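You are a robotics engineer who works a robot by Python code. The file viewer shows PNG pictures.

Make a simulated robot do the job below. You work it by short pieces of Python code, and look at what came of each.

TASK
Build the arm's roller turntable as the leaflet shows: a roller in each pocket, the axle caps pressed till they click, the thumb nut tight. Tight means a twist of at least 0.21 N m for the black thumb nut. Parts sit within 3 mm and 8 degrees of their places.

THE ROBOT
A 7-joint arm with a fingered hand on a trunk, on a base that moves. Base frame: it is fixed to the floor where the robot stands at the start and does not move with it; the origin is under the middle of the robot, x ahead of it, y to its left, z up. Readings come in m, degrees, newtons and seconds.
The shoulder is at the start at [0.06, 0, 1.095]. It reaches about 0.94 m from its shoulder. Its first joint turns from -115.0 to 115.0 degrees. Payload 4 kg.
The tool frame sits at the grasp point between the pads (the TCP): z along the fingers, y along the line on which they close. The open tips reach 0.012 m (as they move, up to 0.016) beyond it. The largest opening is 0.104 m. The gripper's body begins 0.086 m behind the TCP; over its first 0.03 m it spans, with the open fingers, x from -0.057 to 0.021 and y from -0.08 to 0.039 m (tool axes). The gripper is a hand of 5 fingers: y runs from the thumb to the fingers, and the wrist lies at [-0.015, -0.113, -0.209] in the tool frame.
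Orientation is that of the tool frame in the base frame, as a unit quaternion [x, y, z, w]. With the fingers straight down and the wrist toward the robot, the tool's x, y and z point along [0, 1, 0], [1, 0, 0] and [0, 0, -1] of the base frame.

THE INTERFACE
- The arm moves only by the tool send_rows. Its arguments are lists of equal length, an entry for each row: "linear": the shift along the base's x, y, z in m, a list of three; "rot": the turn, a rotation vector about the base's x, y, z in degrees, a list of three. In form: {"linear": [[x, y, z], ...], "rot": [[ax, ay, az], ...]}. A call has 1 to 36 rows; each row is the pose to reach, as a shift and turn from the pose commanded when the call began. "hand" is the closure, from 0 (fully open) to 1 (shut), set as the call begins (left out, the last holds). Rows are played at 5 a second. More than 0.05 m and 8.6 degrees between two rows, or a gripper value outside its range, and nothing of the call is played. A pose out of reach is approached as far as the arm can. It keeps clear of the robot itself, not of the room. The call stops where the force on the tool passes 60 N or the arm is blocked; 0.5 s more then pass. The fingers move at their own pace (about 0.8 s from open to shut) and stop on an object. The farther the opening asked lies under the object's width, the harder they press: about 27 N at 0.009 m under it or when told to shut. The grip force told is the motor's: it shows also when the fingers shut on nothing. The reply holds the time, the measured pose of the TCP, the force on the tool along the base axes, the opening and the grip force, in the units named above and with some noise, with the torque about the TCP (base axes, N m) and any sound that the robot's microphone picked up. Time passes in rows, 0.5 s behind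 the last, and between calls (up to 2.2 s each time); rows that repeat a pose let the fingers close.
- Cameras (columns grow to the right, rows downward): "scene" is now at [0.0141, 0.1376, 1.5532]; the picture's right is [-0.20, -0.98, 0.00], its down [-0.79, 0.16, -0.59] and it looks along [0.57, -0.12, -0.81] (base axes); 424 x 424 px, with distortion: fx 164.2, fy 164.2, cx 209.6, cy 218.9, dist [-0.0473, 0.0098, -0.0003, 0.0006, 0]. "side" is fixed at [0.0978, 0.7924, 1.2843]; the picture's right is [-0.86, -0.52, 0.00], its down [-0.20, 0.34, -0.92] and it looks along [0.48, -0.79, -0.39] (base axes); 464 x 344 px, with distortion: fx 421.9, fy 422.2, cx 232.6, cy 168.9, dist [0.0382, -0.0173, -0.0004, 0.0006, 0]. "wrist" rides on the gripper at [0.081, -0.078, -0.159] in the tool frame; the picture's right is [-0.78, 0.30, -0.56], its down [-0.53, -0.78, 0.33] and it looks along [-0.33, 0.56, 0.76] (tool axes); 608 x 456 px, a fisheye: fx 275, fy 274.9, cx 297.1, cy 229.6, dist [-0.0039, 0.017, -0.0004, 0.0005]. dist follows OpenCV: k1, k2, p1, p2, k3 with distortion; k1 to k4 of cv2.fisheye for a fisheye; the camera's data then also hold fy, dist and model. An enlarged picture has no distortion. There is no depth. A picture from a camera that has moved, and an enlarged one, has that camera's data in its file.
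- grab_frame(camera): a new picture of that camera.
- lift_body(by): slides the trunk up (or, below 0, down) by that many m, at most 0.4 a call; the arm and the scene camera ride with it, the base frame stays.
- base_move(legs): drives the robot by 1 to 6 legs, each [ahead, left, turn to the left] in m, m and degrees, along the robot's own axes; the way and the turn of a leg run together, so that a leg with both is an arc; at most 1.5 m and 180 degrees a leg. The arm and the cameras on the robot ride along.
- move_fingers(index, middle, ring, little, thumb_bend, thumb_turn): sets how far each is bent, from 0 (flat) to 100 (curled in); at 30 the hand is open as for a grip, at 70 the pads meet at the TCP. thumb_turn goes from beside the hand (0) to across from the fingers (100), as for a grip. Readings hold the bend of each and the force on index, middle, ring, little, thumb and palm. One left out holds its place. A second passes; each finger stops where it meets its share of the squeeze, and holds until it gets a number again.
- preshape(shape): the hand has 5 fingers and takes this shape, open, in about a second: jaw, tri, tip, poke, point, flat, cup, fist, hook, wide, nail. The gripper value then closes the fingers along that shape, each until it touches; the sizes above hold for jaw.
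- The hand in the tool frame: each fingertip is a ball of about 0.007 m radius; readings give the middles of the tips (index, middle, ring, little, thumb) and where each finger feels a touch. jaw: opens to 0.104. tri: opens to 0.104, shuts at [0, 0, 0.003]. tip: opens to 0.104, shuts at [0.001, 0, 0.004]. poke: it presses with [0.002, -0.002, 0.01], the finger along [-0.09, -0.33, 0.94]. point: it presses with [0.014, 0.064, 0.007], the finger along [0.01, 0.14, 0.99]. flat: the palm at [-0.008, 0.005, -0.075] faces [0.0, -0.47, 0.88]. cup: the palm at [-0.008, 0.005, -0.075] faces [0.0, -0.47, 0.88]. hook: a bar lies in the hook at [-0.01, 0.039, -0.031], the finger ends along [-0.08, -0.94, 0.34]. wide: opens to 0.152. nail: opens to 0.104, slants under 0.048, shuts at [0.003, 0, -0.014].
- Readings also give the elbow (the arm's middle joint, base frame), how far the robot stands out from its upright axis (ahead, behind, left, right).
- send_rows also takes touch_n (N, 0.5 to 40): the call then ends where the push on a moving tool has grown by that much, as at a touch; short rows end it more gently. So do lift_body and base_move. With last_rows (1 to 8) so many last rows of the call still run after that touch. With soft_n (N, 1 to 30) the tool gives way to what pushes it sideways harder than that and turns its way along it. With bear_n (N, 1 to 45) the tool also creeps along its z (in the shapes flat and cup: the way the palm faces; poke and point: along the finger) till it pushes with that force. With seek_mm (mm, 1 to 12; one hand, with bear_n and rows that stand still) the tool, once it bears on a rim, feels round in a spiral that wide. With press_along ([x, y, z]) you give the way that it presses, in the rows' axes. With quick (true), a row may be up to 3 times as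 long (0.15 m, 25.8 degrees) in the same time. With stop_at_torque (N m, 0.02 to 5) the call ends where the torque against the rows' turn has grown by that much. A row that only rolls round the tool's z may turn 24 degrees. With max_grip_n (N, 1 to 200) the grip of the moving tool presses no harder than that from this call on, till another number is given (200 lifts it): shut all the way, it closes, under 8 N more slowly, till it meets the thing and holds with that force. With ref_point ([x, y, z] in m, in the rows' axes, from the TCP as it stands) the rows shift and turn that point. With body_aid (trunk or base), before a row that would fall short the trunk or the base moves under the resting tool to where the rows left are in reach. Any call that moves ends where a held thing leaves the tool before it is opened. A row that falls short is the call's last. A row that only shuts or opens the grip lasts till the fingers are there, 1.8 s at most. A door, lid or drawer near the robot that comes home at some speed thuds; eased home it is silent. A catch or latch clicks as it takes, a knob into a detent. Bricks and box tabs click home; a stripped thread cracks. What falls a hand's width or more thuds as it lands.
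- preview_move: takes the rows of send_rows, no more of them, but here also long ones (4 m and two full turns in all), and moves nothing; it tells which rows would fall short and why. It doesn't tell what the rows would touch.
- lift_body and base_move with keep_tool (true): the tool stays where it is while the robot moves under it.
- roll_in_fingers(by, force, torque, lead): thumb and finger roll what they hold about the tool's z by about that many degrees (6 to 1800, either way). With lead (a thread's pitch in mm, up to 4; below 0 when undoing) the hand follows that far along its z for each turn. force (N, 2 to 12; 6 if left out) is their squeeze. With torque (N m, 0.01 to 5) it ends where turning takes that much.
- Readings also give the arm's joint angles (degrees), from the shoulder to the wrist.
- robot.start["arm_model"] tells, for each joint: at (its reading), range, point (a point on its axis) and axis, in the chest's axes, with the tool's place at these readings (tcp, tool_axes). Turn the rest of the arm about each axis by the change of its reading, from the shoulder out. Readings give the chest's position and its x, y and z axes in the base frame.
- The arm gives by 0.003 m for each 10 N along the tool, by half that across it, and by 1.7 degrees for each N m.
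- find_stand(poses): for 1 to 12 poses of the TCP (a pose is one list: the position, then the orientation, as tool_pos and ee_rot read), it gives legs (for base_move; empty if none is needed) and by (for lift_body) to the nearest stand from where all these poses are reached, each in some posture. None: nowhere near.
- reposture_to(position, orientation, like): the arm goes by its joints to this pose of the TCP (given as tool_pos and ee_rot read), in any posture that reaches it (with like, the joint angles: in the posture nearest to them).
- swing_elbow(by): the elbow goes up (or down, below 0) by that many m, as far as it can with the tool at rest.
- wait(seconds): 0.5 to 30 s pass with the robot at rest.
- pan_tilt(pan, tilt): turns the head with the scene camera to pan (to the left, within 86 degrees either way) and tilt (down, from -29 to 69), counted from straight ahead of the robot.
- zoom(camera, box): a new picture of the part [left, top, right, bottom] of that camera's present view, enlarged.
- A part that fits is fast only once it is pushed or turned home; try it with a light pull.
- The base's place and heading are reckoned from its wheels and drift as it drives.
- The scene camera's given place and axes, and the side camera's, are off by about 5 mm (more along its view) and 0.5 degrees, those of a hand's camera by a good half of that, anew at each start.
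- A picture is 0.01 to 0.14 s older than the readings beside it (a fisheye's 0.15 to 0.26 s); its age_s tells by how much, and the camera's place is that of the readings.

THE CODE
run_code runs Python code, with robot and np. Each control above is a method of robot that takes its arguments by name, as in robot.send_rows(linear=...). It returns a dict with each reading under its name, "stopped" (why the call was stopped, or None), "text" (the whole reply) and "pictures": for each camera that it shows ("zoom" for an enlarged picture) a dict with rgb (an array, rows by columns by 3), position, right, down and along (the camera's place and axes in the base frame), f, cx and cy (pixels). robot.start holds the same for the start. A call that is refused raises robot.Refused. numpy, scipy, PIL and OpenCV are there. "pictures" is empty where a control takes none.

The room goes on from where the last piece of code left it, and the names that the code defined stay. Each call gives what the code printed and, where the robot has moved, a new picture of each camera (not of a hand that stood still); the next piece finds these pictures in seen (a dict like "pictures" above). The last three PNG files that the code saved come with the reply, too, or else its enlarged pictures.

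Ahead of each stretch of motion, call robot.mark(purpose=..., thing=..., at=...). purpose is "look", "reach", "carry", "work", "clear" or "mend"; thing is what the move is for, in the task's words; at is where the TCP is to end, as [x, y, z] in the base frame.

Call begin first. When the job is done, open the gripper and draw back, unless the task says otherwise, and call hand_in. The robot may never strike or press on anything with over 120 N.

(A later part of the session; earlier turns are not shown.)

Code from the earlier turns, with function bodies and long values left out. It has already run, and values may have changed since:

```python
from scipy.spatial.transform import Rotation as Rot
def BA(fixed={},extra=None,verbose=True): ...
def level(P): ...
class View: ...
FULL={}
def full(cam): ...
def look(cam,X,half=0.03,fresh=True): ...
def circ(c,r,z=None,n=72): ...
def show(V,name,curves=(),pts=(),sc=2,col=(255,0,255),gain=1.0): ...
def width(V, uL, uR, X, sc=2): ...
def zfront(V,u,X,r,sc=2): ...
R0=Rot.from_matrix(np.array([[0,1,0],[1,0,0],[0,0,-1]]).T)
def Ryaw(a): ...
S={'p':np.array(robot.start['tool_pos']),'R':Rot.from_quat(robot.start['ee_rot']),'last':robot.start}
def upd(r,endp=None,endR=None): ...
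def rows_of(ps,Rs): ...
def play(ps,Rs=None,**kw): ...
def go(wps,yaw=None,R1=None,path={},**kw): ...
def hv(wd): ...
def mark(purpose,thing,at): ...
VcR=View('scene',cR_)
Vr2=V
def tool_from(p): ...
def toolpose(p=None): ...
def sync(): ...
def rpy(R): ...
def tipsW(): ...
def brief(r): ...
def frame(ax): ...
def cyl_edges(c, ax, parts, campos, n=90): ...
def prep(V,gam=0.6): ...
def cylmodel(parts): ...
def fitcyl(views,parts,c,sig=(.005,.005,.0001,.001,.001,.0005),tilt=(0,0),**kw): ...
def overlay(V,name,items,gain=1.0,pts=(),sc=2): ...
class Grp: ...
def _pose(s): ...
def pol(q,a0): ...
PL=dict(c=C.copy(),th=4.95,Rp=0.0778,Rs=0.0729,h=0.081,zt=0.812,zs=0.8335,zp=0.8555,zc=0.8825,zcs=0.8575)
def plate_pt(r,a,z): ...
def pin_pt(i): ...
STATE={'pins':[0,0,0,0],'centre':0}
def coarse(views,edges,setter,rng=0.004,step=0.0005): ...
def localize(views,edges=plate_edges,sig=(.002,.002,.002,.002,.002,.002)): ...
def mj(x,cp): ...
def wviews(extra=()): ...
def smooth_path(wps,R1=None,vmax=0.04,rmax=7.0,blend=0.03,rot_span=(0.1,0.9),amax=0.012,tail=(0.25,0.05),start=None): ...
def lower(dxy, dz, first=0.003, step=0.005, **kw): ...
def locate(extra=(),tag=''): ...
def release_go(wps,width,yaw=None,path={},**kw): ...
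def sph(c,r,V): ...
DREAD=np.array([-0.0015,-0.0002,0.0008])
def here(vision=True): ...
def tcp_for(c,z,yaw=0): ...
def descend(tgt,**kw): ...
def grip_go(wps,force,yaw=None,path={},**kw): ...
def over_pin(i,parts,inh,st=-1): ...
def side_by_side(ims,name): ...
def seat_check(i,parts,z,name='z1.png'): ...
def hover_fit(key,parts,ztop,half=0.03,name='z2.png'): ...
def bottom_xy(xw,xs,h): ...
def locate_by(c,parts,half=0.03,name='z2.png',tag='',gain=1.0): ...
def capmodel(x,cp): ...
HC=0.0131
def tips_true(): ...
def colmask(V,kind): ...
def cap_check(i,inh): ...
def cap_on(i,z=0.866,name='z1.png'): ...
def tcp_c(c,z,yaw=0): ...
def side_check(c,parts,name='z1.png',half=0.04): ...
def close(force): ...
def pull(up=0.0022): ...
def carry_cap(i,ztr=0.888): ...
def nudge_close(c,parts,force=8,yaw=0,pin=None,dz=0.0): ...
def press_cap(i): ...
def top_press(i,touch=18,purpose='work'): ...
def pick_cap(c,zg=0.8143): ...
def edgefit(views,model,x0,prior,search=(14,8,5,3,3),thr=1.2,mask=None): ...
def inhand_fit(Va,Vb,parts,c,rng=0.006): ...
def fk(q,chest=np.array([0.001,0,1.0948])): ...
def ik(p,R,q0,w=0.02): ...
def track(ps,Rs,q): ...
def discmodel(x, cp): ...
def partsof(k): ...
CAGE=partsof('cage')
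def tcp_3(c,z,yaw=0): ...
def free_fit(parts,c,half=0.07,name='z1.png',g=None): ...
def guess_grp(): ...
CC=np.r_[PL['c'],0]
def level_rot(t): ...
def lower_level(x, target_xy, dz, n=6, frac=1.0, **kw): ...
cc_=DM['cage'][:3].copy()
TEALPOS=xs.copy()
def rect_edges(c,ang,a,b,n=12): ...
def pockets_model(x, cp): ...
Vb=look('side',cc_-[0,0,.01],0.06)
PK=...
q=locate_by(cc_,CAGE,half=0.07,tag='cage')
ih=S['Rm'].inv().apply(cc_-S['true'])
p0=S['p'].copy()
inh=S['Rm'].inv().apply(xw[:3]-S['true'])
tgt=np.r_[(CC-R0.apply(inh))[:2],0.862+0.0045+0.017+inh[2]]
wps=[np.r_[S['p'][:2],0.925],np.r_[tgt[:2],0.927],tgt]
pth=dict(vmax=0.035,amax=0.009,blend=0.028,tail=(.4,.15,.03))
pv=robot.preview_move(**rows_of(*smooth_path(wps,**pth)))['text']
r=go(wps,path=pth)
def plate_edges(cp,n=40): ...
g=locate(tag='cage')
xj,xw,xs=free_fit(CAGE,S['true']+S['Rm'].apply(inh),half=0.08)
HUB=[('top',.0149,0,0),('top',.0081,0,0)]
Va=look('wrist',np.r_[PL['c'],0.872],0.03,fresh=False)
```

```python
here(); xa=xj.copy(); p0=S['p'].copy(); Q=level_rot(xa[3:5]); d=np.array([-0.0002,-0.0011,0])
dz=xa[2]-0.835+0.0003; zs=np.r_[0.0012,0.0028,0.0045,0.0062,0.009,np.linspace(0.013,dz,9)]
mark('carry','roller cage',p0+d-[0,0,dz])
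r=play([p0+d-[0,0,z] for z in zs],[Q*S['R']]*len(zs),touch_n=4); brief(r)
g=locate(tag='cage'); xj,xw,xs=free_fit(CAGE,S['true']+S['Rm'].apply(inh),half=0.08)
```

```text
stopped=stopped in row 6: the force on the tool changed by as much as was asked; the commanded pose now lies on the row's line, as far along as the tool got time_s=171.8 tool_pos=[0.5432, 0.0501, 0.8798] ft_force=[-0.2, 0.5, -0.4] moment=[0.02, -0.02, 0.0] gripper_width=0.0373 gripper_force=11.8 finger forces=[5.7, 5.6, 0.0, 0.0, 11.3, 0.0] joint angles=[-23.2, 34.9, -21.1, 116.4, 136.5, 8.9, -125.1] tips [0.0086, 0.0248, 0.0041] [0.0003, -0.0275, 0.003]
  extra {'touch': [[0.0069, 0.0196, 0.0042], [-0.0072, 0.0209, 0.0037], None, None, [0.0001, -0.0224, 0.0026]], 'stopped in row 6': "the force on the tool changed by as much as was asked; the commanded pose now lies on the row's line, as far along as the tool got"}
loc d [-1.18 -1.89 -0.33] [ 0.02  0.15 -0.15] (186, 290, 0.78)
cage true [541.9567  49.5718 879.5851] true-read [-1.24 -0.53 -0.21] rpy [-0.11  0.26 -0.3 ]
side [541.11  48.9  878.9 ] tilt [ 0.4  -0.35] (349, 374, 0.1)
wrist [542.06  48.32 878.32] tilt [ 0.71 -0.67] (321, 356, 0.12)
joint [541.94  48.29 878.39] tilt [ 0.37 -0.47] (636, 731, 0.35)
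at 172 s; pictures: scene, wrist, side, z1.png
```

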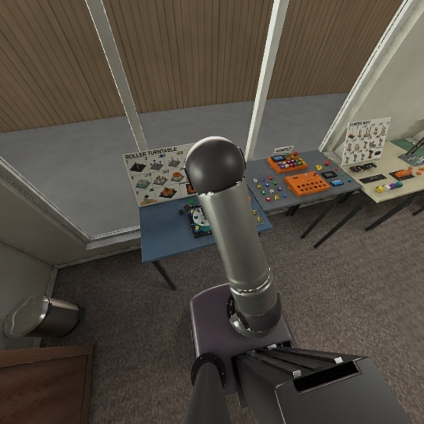

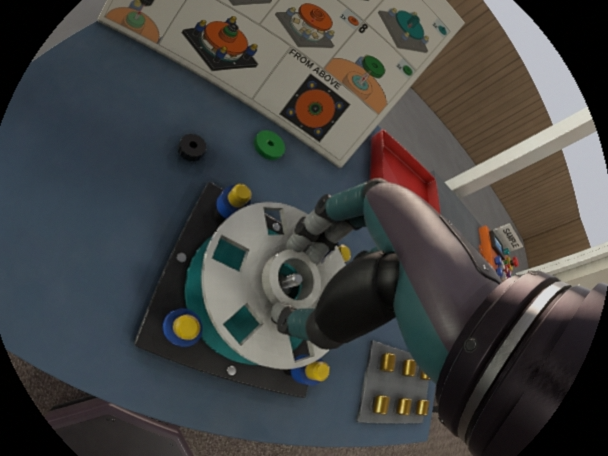

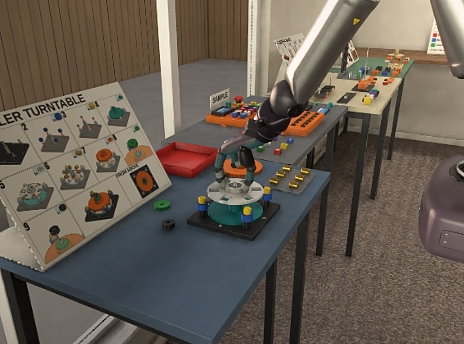

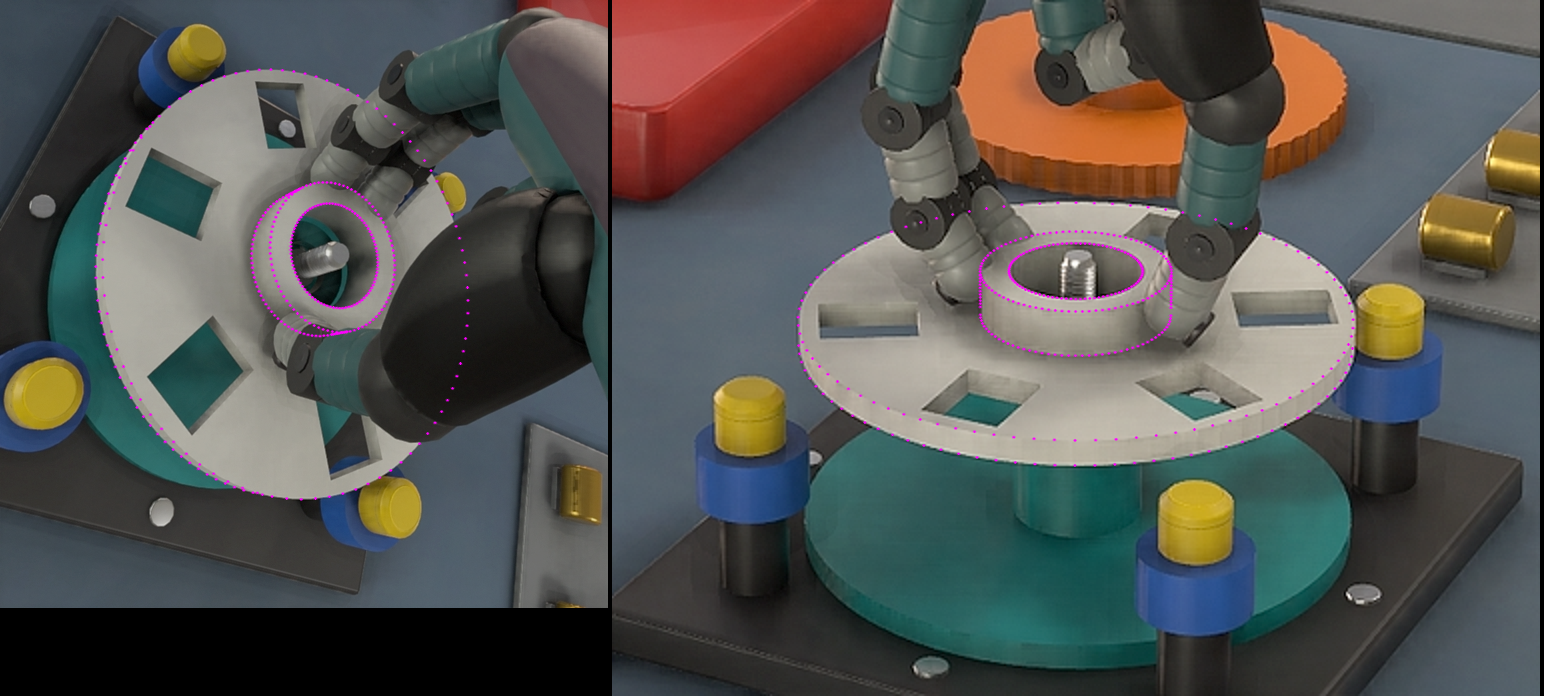

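```python
Va=look('wrist',np.r_[PL['c'],0.866],0.022,fresh=True); Va.grp=g
BORE=[('far',.0153,-.017,0)]
xb,qb=fitcyl([Va],BORE,xw[:3],tilt=xw[3:5],sig=(.002,.002,.00001,.0001,.0001,.00001),search=(5,3,3))
show(Va,'z2.png',curves=[cylmodel(HUB)(np.r_[PL['c'],.862,0,0,0],Va.pose()[1])[0]],gain=1.5)
Vb=look('side',CC+[0,0,.83],0.07); TB=[('side',.0149,-.042,-.028),('low',.0149,-.0438,0),('low',.0636,-.0438,0),('low',.0636,-.05,0)]
xt,qs=fitcyl([Vb],TB,np.r_[PL['c'],.8619],sig=(.003,.003,.0001,.0001,.0001,.000001)); print('teal',xt*1000,qs)
Vc=look('scene',CC+[0,0,.85],0.09); show(Vc,'z3.png');
```

```text
teal [540.4133  49.1514 861.9091   0.0003  -0.0006  -0.    ] (130, 150, 0.26)
at 172 s; pictures: z2.png, z3.png
```

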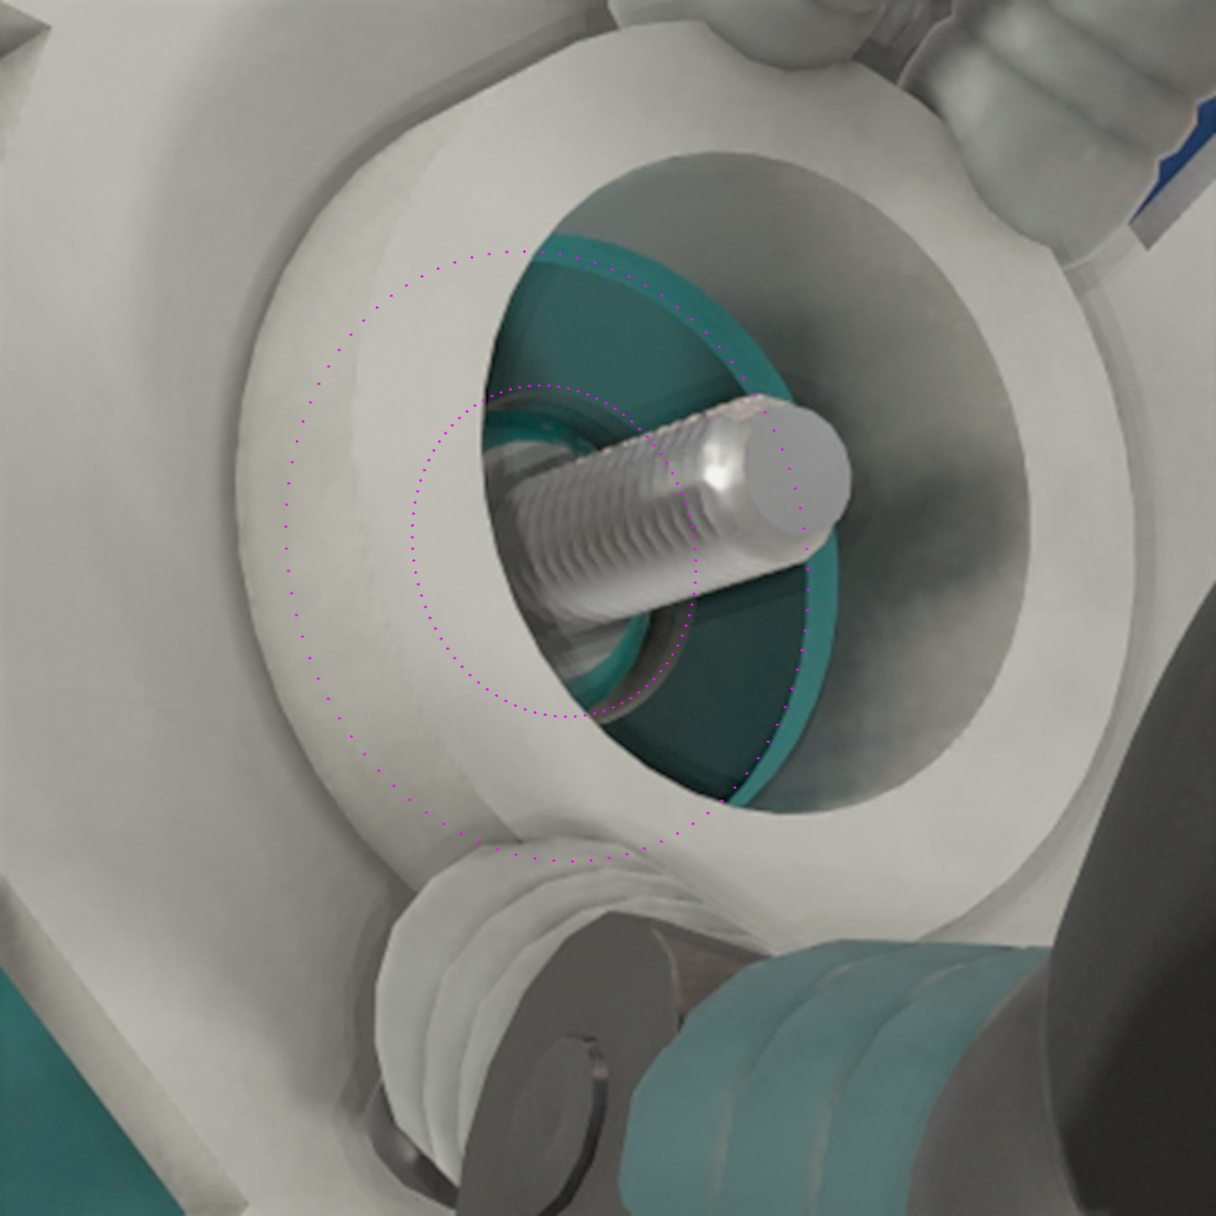

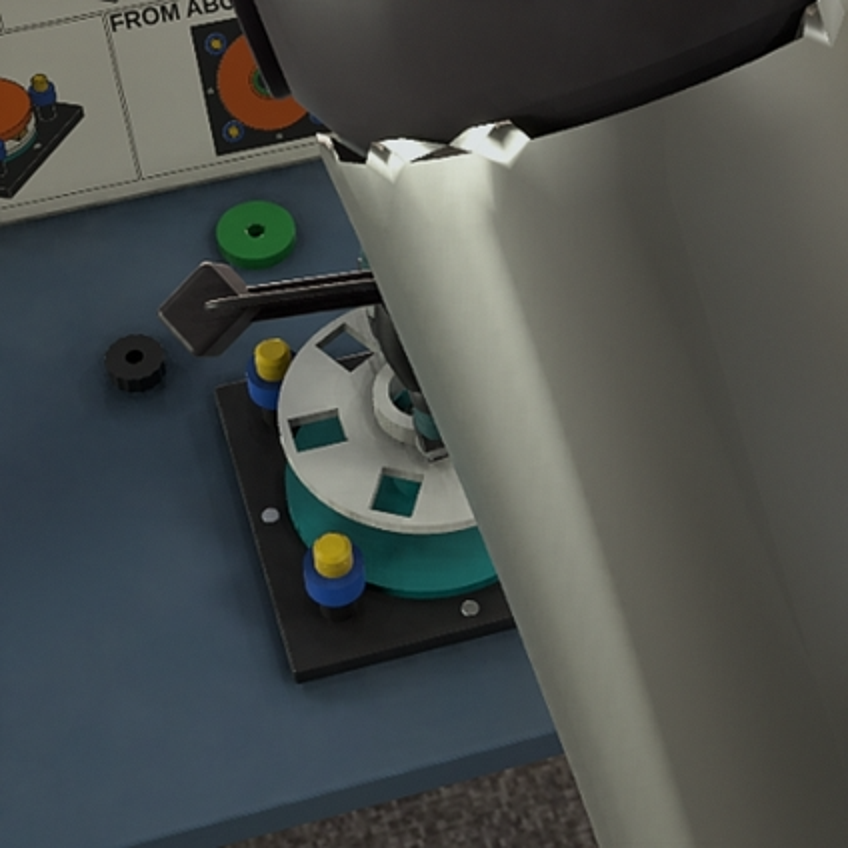

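```python
here(); p0=S['p'].copy(); d=np.array([-0.0009,0.0005,0])
dz=0.8789-0.835+0.0003; zs=np.r_[-0.0003,0.0,0.001,0.002,0.0035,0.006,np.linspace(0.010,dz,9)]
mark('carry','roller cage',p0+d-[0,0,dz])
r=play([p0+d-[0,0,z] for z in zs],touch_n=4); brief(r)
g=locate(tag='cage'); xj,xw,xs=free_fit(CAGE,S['true']+S['Rm'].apply(inh),half=0.08)
Va=look('wrist',np.r_[PL['c'],0.866],0.022,fresh=True); Va.grp=g; show(Va,'z2.png',sc=1,gain=1.5);
```

```text
stopped=None time_s=175.3 tool_pos=[0.5422, 0.0511, 0.8361] ft_force=[0.1, 0.0, -0.4] moment=[0.02, -0.01, 0.03] gripper_width=0.0373 gripper_force=11.4 finger forces=[5.5, 5.8, 0.0, 0.0, 11.3, 0.0] joint angles=[-29.5, 44.0, -28.1, 115.7, 142.6, 16.4, -125.7] tips [0.0086, 0.0248, 0.0041] [0.0003, -0.0275, 0.003]
  extra {'touch': [[0.007, 0.0201, 0.0043], [-0.007, 0.0213, 0.0044], None, None, [0.0001, -0.0216, 0.0029]]}
loc d [-1.09 -0.71  0.09] [0.   0.02 0.1 ] (197, 252, 0.4)
cage true [540.9563  50.9263 838.1528] true-read [-1.24 -0.17  2.05] rpy [-0.67  0.22 -0.01]
side [540.61  50.25 836.46] tilt [0.45 0.25] (276, 330, 0.18)
wrist [540.98  49.8  836.98] tilt [0.55 0.29] (271, 331, 0.26)
joint [541.15  49.54 836.13] tilt [0.37 0.38] (520, 661, 0.42)
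at 175 s; pictures: scene, wrist, side, z1.png, z2.png
```

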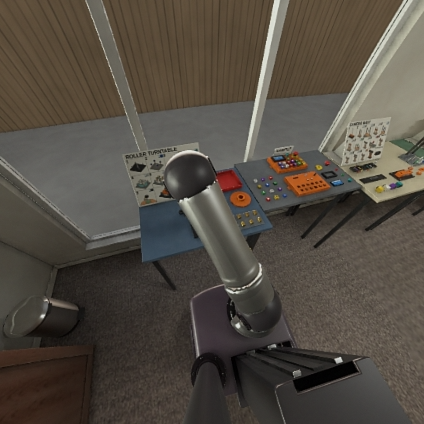

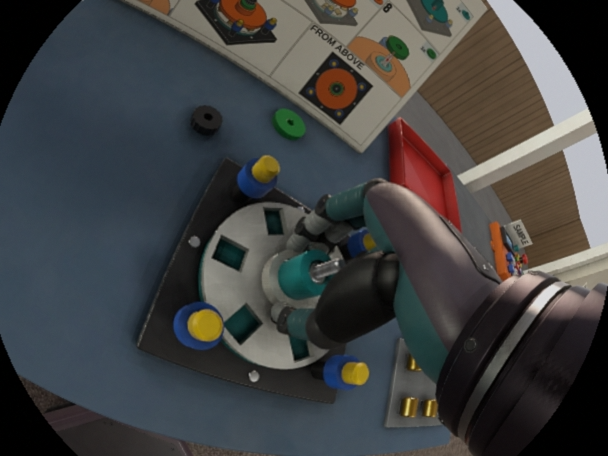

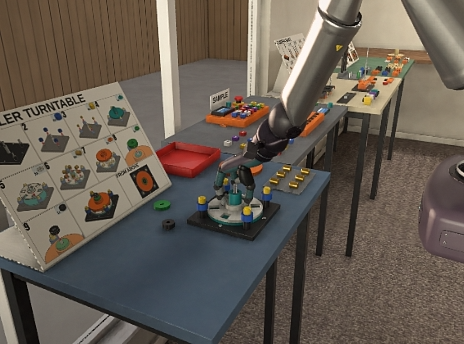

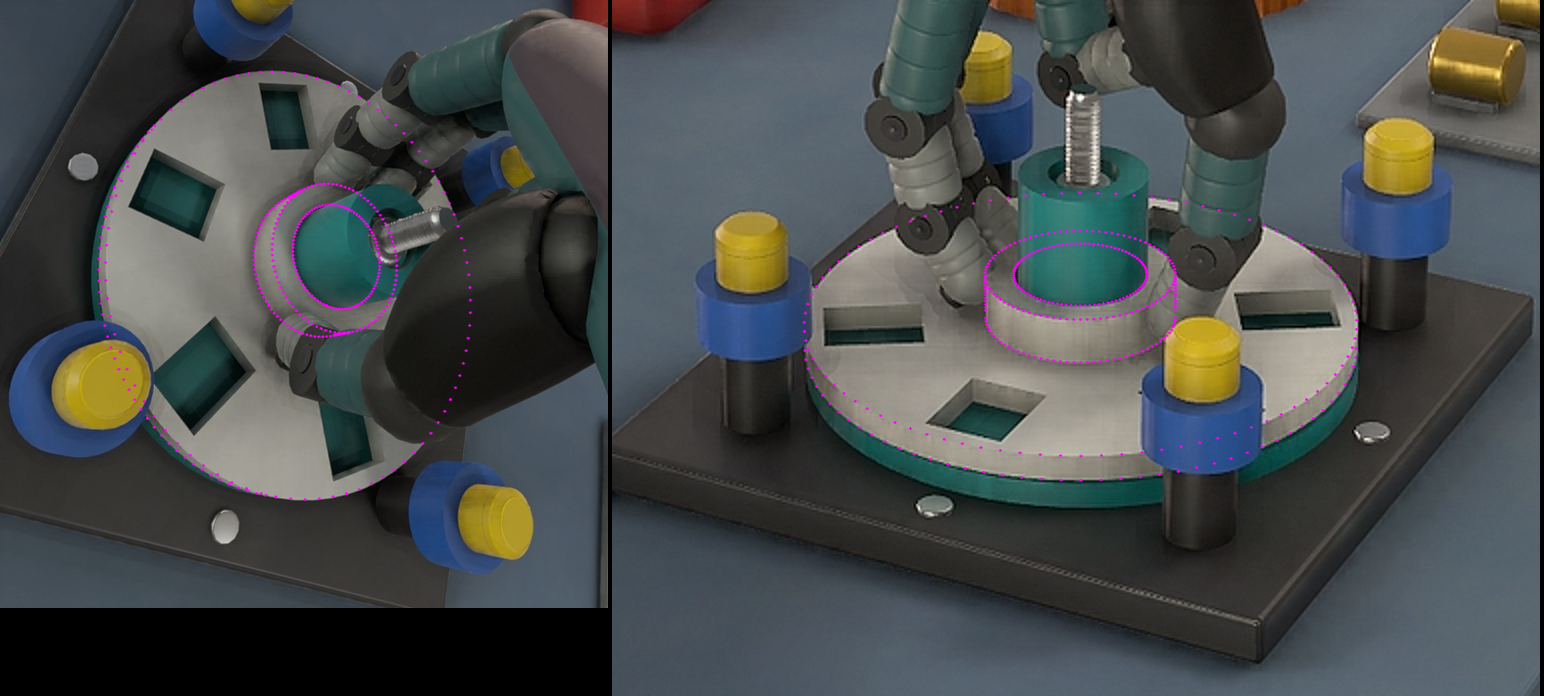

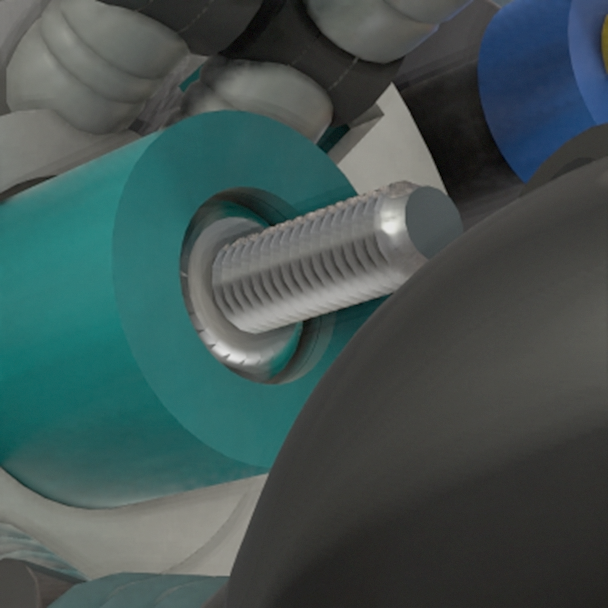

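```python
def roller_edges(c,ax,r,hl,cp,n=64,ch=0.001):
    ax=np.array(ax,float); ax/=np.linalg.norm(ax)
    if (cp-c)@ax<0: ax=-ax
    return cyl_edges(c,ax,[('far',r,hl-ch*0.6,0),('low',r,-hl+ch*0.6,0),('side',r,-hl+.002,hl-.002),('side',r,-hl+.003,hl-.003)],cp,n)
def tray_model(x,cp): # cx,cy,z,theta,dx,dy,r,hl
    u=np.array([np.cos(x[3]),np.sin(x[3]),0]); v=np.array([-u[1],u[0],0]); Xs=[];Ts=[]
    for i in range(6):
        c=np.array(x[:3])+u*x[4]*(0.5 if i<3 else -0.5)+v*x[5]*(1-i%3); X,T=roller_edges(c,u,x[6],x[7],cp); Xs.append(X);Ts.append(T)
    return np.vstack(Xs),np.vstack(Ts)
Vt=look('side',np.array([.513,-.199,.813]),0.04)
x0=[.513,-.199,.8135,np.radians(5.06),.054,.05,.01,.0105]
TR,q=edgefit([Vt,VcR,Vr2],tray_model,x0,[.002,.002,.002,.02,.002,.002,.002,.002],search=(24,14,8,5,3,3)); print(TR*1000,np.degrees(TR[3]),q)
show(Vt,'z1.png',curves=[tray_model(TR,Vt.pose()[1])[0]],sc=3); show(VcR,'z2.png',curves=[tray_model(TR,VcR.pose()[1])[0]],sc=2);
```

```text
[ 512.4374 -198.1938  814.07     93.9259   53.867    49.8422    8.6661   10.7927] 5.381560011563758 (1300, 1697, 0.51)
at 175 s; pictures: z1.png, z2.png
```

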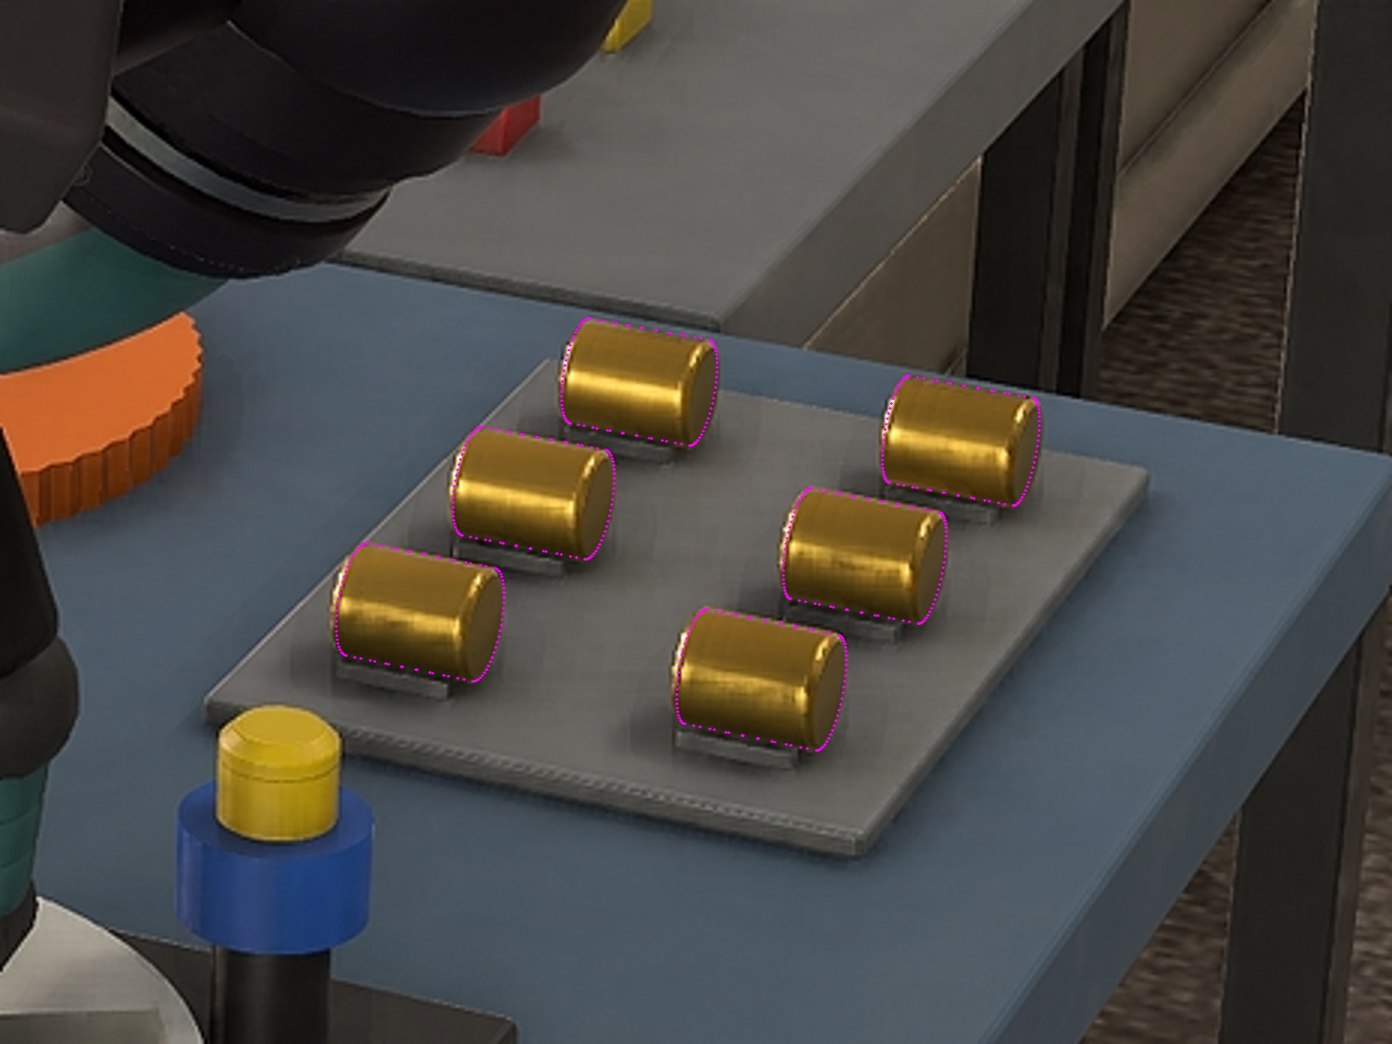

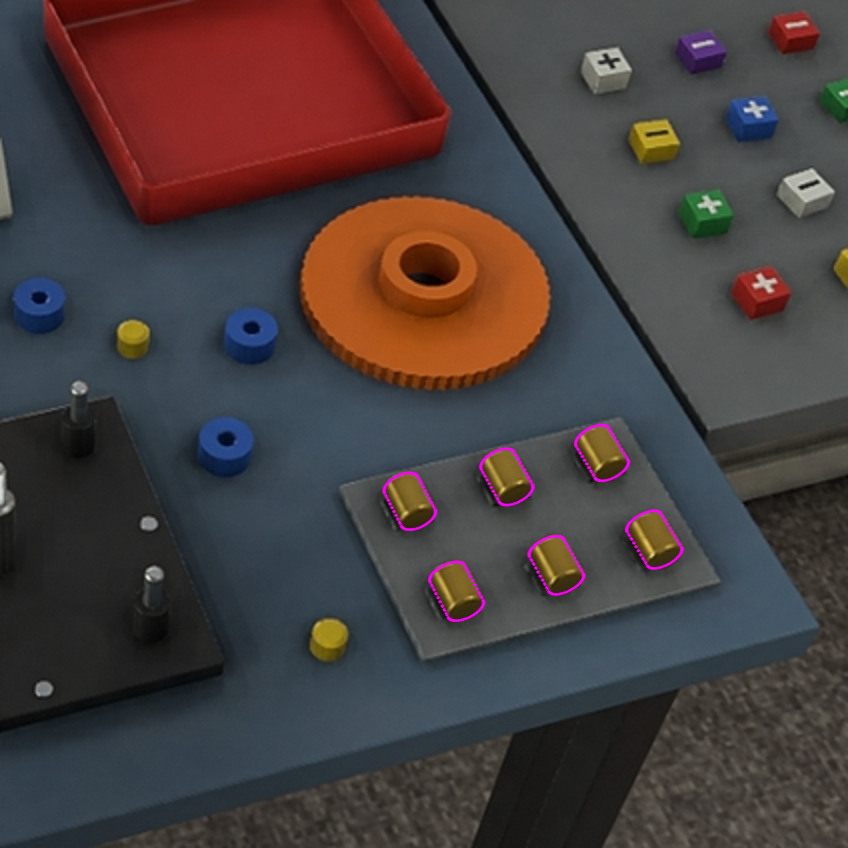

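```python
def hand_caps(o=5):
    F={'index':([(0,14.5+o,3.8),(0,25+.9*o,-8.6),(0,35+.6*o,-31.5),(8,25,-75)],[7,8,8.3,12]),
       'thumb':([(0,-15-o,3),(0,-27-.9*o,-16),(0,-38-.6*o,-48),(5,-35,-90)],[7.5,10,11.5,18]),
       'middle':([(-8.7,-4.3,-47),(-8.7,3,-31),(-9.5,30,-30.4),(-10,25,-75)],[7,8,8.3,10]),
       'ring':([(-24.5,-6.7,-54.6),(-26,0,-38),(-27,27,-36),(-28,24,-75)],[7,8,8.3,10]),
       'little':([(-37,-8,-60.6),(-39,-1,-47),(-43,20,-48),(-46,20,-80)],[6.5,7.5,7.5,11])}
    X=[];Rr=[];N=[]
    for n_,(p_,r_) in F.items():
        p_=np.array(p_,float)
        for i in range(3):
            for t in np.linspace(0,1,7): X.append(p_[i]*(1-t)+p_[i+1]*t); Rr.append(r_[i]*(1-t)+r_[i+1]*t); N.append(n_+str(i))
    return (np.array(X)+[-.8,0,0])/1000,np.array(Rr)/1000,N
def obst():
    O=[('hub',PL['c'],.015,.862),('thread',PL['c'],.004,.883),('cagehub',PL['c'],.022,.835)]
    for i in range(4): c=pin_pt(i)[:2]; O+=[('blue%d'%i,c,.013,.848),('cap%d'%i,c,.008,.8615)]
    return O
def clearance(p,R,o=5,extra=()):
    X,Rr,N=hand_caps(o); W=p+R.apply(X); best=(9,'')
    for n_,c,r_,zt in obst()+list(extra):
        dh=np.linalg.norm(W[:,:2]-c,axis=1)-r_; dz=W[:,2]-zt
        d=np.where((dh>0)&(dz>0),np.hypot(dh,dz),np.maximum(dh,dz))-Rr; j=d.argmin()
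        if d[j]<best[0]: best=(d[j],N[j]+'-'+n_)
    return round(best[0]*1000,1),best[1]
def Rlean(yaw,lean): return Ryaw(yaw)*Rot.from_euler('y',-lean,degrees=True)   # lean>0 lifts the curled fingers' side
print('check',Rlean(0,10).apply([-0.05,0,0]))
RIN=np.array([-0.0008,-0.0007,0.0055])
def pocket_c(phi,z): return np.r_[PL['c']+0.0478*np.array([np.cos(np.radians(phi)),np.sin(np.radians(phi))]),z]
for phi in 34.6+60*np.arange(6):
    for side,yw in (('hub-x',phi-90),('hub+x',phi+90)):
        yw=(yw+180)%360-180; out=[]
        for ln in (0,5,10,15,20):
            R=Rlean(yw,ln); out.append(clearance(pocket_c(phi,0.8315)-R.apply(RIN),R))
        print(round(phi),side,round(yw),out)
```

```text
check [ 0.     -0.0492  0.0087]
35 hub-x -55 [(np.float64(-2.6), 'little1-thread'), (np.float64(2.8), 'little1-thread'), (np.float64(2.9), 'thumb0-blue0'), (np.float64(1.3), 'thumb0-blue0'), (np.float64(-0.1), 'thumb0-blue0')]
35 hub+x 125 [(np.float64(3.2), 'ring1-cap0'), (np.float64(5.4), 'ring1-cap0'), (np.float64(7.4), 'ring1-cap0'), (np.float64(7.6), 'index0-blue0'), (np.float64(7.8), 'index0-blue0')]
95 hub-x 5 [(np.float64(-2.6), 'little1-thread'), (np.float64(2.1), 'index1-cap0'), (np.float64(1.5), 'index1-cap0'), (np.float64(1.3), 'index1-cap0'), (np.float64(1.3), 'index1-blue0')]
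95 hub+x -175 [(np.float64(3.0), 'thumb0-blue0'), (np.float64(3.5), 'thumb0-blue0'), (np.float64(4.1), 'thumb0-blue0'), (np.float64(4.8), 'thumb0-blue0'), (np.float64(5.5), 'thumb0-blue0')]
155 hub-x 65 [(np.float64(-2.6), 'little1-thread'), (np.float64(2.8), 'little1-thread'), (np.float64(6.1), 'index0-blue1'), (np.float64(4.8), 'index1-blue1'), (np.float64(3.5), 'index1-blue1')]
155 hub+x -115 [(np.float64(6.3), 'thumb0-blue1'), (np.float64(7.1), 'thumb0-blue1'), (np.float64(7.4), 'thumb0-blue1'), (np.float64(7.6), 'thumb0-blue1'), (np.float64(7.9), 'thumb0-blue1')]
215 hub-x 125 [(np.float64(-2.6), 'little1-thread'), (np.float64(2.8), 'little1-thread'), (np.float64(2.9), 'thumb0-blue2'), (np.float64(1.3), 'thumb0-blue2'), (np.float64(-0.1), 'thumb0-blue2')]
215 hub+x -55 [(np.float64(3.2), 'ring1-cap2'), (np.float64(5.4), 'ring1-cap2'), (np.float64(7.4), 'ring1-cap2'), (np.float64(7.6), 'index0-blue2'), (np.float64(7.8), 'index0-blue2')]
275 hub-x -175 [(np.float64(-2.6), 'little1-thread'), (np.float64(2.1), 'index1-cap2'), (np.float64(1.5), 'index1-cap2'), (np.float64(1.3), 'index1-cap2'), (np.float64(1.3), 'index1-blue2')]
275 hub+x 5 [(np.float64(3.0), 'thumb0-blue2'), (np.float64(3.5), 'thumb0-blue2'), (np.float64(4.1), 'thumb0-blue2'), (np.float64(4.8), 'thumb0-blue2'), (np.float64(5.5), 'thumb0-blue2')]
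335 hub-x -115 [(np.float64(-2.6), 'little1-thread'), (np.float64(2.8), 'little1-thread'), (np.float64(6.1), 'index0-blue3'), (np.float64(4.8), 'index1-blue3'), (np.float64(3.5), 'index1-blue3')]
335 hub+x 65 [(np.float64(6.3), 'thumb0-blue3'), (np.float64(7.1), 'thumb0-blue3'), (np.float64(7.4), 'thumb0-blue3'), (np.float64(7.6), 'thumb0-blue3'), (np.float64(7.9), 'thumb0-blue3')]
at 175 s; pictures: none, as the robot has not moved
```

```python
def tray_c(i):
    u=np.array([np.cos(TR[3]),np.sin(TR[3]),0]); v=np.array([-u[1],u[0],0])
    return np.r_[TR[:2],0.8135]+u*TR[4]*(0.5 if i<3 else -0.5)+v*TR[5]*(1-i%3)
def interp_pose(A,B,n):
    (pa,ya,la),(pb,yb,lb)=A,B; return [(pa+(pb-pa)*t,Rlean(ya+(yb-ya)*t,la+(lb-la)*t)) for t in np.linspace(0,1,n+1)[1:]]
here(); qn=np.array(S['last']['joint angles'])
def test_seq(seq,n=4,verbose=True):
    cur=(S['p'],0,0); rows=[]; idx=[]
    for s_ in seq: rows+=interp_pose(cur,s_,n); cur=s_; idx.append(len(rows)-1)
    T=track([r_[0] for r_ in rows],[r_[1] for r_ in rows],qn)
    for i,s_ in zip(idx,seq): print('  yaw',s_[1],T[i].round(0))
    print(robot.preview_move(**rows_of([r_[0] for r_ in rows],[r_[1] for r_ in rows]))['text'].split('fingertips')[0])
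up=np.array([0,0,.09])
for yp,pl in [(95,[(35,125),(95,185)]),(95,[(335,65),(275,5)]),(-85,[(215,-55),(155,-115)])]:
    seq=[(S['p']+up,0,0)]
    for phi,yw in pl: seq+=[(tray_c(1)+up,yp,10),(tray_c(1),yp,10),(pocket_c(phi,.92),yw,10),(pocket_c(phi,.837),yw,10)]
    print(yp,pl); test_seq(seq)
```

```text
95 [(35, 125), (95, 185)]
  yaw 0 [  -9.   26.   -4.  116.  132.   -2. -127.    0.]
  yaw 95 [  23.   53.  -18.   73.   48.   82. -154.    0.]
  yaw 95 [  24.   63.  -16.   72.   50.   76. -159.    0.]
  yaw 125 [  -3.   51.  -10.   71.   42.   81. -148.    0.]
  yaw 125 [  -2.   60.   -9.   71.   43.   75. -153.    0.]
  yaw 95 [  23.   53.  -18.   73.   48.   82. -154.    0.]
  yaw 95 [  24.   63.  -16.   72.   50.   76. -159.    0.]
  yaw 185 [   3.   57.   23.   63.   -5.   98. -172.    0.]
  yaw 185 [   4.   66.   24.   62.   -9.   91. -172.    0.]
every row is in reach

95 [(335, 65), (275, 5)]
  yaw 0 [  -9.   26.   -4.  116.  132.   -2. -127.    0.]
  yaw 95 [  23.   53.  -18.   73.   48.   82. -154.    0.]
  yaw 95 [  24.   63.  -16.   72.   50.   76. -159.    0.]
  yaw 65 [  -2.   38.  -14.   97.   66.   45. -125.    0.]
  yaw 65 [   1.   48.   -9.   97.   76.   40. -138.    0.]
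  yaw 95 [  23.   53.  -18.   73.   48.   82. -154.    0.]
  yaw 95 [  24.   63.  -16.   72.   50.   76. -159.    0.]
  yaw 5 [ -17.   28.  -17.  116.  112.    1. -116.    0.]
  yaw 5 [ -34.   48.  -39.  116.  136.   20. -126.    0.]
every row is in reach

-85 [(215, -55), (155, -115)]
  yaw 0 [  -9.   26.   -4.  116.  132.   -2. -127.    0.]
  yaw -85 [-12.  47. -31.  90. 158. -48. -93.   0.]
  yaw -85 [-11.  59. -29.  88. 159. -40. -88.   0.]
  yaw -55 [-41.  35. -29. 107. 147. -43. -86.   0.]
  yaw -55 [-41.  48. -29. 107. 147. -33. -79.   0.]
  yaw -85 [-11.  47. -30.  90. 158. -48. -93.   0.]
  yaw -85 [-11.  59. -29.  88. 159. -40. -87.   0.]
  yaw -115 [-23.  46.  -7.  81. 164. -85. -46.   0.]
  yaw -115 [-22.  55.  -6.  81. 164. -77. -43.   0.]
every row is in reach
at 175 s; pictures: scene, wrist, side
```

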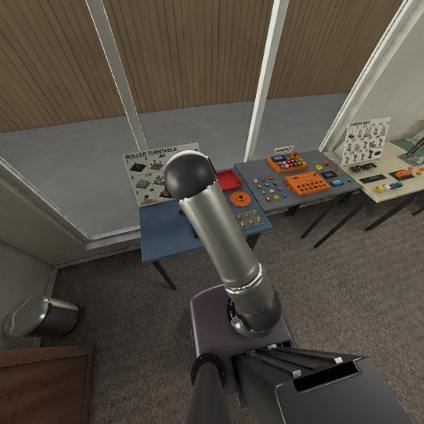

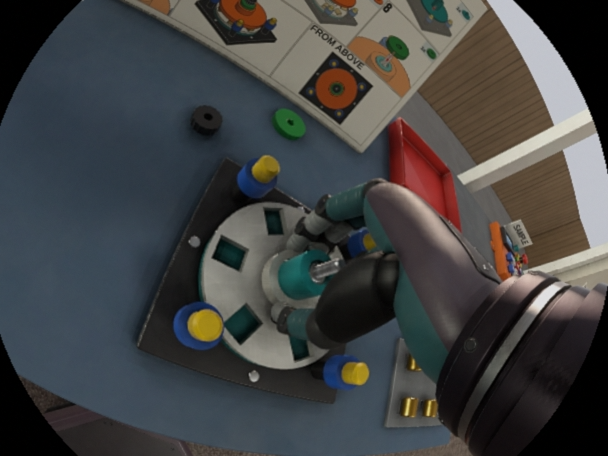

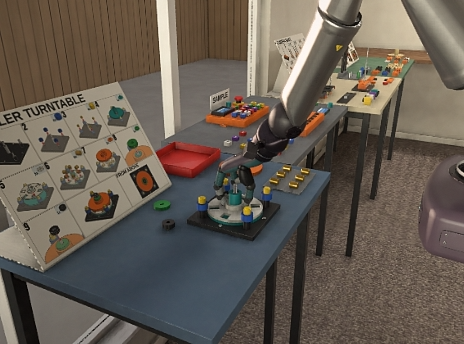

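```python
TR[6]=0.009; TR[7]=0.011; TR[2]=0.8135
LEAN=9; YP=95.2
RP=Rlean(YP,LEAN)
def tcp_r(c,R,rin=None): return np.array(c)-R.apply(RIN if rin is None else rin)
locate(tag='cage'); here()
g2=tcp_r(tray_c(0),RP)+[0,0,0.026]; mark('reach','brass roller',g2-[0,0,.026])
wps=[np.r_[S['p'][:2],0.93],np.r_[g2[:2],0.905],g2]; pth=dict(vmax=0.035,amax=0.012,blend=0.025,tail=(.3,.1,.02),rot_span=(0.17,0.88),rmax=8)
ps,Rs=smooth_path(wps,RP,**pth); print(len(ps))
pv=robot.preview_move(**rows_of(ps,Rs))['text']; assert pv.startswith('every'),pv
r=play([S['p']]+ps,[S['R']]+Rs,hand=hv(0.054)); brief(r)
r=robot.preshape(shape='tip'); upd(r); brief(r)
def locate_tray(idx,left,name='z2.png'):
    sync(); g=Grp(S['p']); g.d[:3]=np.array(S['last']['tool_pos'])+DREAD-S['p']
    u=np.array([np.cos(TR[3]),np.sin(TR[3]),0]); vis=[]
    for i in left:
        uv=FULL['wrist'].proj(tray_c(i))[0]
        if i==idx or (60<uv[0]<300 and 50<uv[1]<420): vis.append(i)
    views=[look('wrist',tray_c(i),0.028,fresh=False) for i in vis]
    for V in views: V.grp=g
    def edges(cp):
        E=[roller_edges(tray_c(i),u,TR[6],TR[7],cp) for i in vis]; return np.vstack([e[0] for e in E]),np.vstack([e[1] for e in E])
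    g.d[:3]-=coarse(views,edges,None,rng=0.005)
    def m(x,cp): g.d[:]=x; return edges(cp)
    x,q=edgefit(views,m,g.d.copy(),(.002,.002,.001,.002,.002,.002),search=(8,5,3,3)); g.d[:]=x
    S['true']=S['p']+x[:3]; S['g']=g; S['Rt']=Rot.from_rotvec(x[3:])*S['Rm']
    V=views[vis.index(idx)]; ih=S['Rt'].inv().apply(tray_c(idx)-S['true'])
    print('tray',vis,q,'true',S['true']*1000,'true-read',((S['true']-S['last']['tool_pos'])*1000).round(2),'rot',np.degrees(x[3:]).round(2),'roller in hand',(ih*1000).round(2))
    tt=tips_true(); Vb=look('side',tray_c(idx)+[0,0,.012],0.035)
    side_by_side([show(V,None,curves=[edges(V.pose()[1])[0]],sc=1),show(Vb,None,curves=[sph(tt[0],.007,Vb),sph(tt[4],.0075,Vb),edges(Vb.pose()[1])[0]],sc=2)],name)
    return ih,q
LEFT=[0,1,2,3,4,5]
ih,q=locate_tray(0,LEFT)
Vb=look('side',CC+[0,0,.83],0.07); xs,qs=fitcyl([Vb],CAGE,np.r_[PL['c'],.835],sig=(.003,.003,.003,.05,.05,.000001)); print('cage',xs*1000,qs)
def fit_pockets(views,th=None):
    x,q=edgefit(views,pockets_model,[PL['c'][0],PL['c'][1],0.8238,PKN[3] if th is None else th,PK[4],PK[5],PK[6]],[.0006,.0006,.0003,.03,1e-6,1e-6,1e-6],search=(24,14,8,5,3,3)); print('pockets',(x[:3]*1000).round(2),np.degrees(x[3]).round(2),q); return x
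PKN=fit_pockets([Vb],PK[3]); show(Vb,'z1.png',curves=[pockets_model(PKN,0)[0]]);
```

```text
loc d [-1.09 -0.71  0.04] [ 0.02 -0.01  0.1 ] (203, 258, 0.43)
cage true [540.9559  50.9191 838.1005] true-read [-1.24 -0.18  2.  ] rpy [-0.64  0.2  -0.01]
22
stopped=None time_s=181.8 tool_pos=[0.5341, -0.1458, 0.8427] ft_force=[1.0, -0.1, 0.0] moment=[0.02, -0.01, 0.0] gripper_width=0.0534 gripper_force=0.1 finger forces=[0.0, 0.0, 0.0, 0.1, 0.0, 0.0] joint angles=[34.6, 54.8, 8.0, 80.5, 31.9, 64.7, -146.4] tips [0.0085, 0.0345, 0.0043] [-0.0004, -0.0353, 0.003]
stopped=None time_s=182.7 tool_pos=[0.5349, -0.1441, 0.8454] ft_force=[-0.8, -0.5, -0.2] moment=[0.03, 0.03, 0.02] gripper_width=0.0969 gripper_force=0.1 finger forces=[0.0, 0.0, 0.0, 0.1, 0.0, 0.0] joint angles=[34.5, 54.7, 8.0, 80.6, 32.0, 64.6, -146.4] tips [-0.0001, 0.0582, 0.0021] [0.0002, -0.0609, 0.0018]
tray [0, 1, 2, 3, 4, 5] (312, 607, 0.96) true [ 532.0058 -145.9169  844.4249] true-read [-2.89 -1.82 -0.98] rot [-0.53  0.14 -0.14] roller in hand [ 2.5  -0.18 30.93]
cage [540.2844  50.0559 835.5605  -0.5553  -1.0393   0.    ] (296, 331, 0.16)
pockets [540.81  49.21 824.03] 35.93 (235, 259, 0.11)
at 183 s; pictures: scene, wrist, side, z2.png, z1.png
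```

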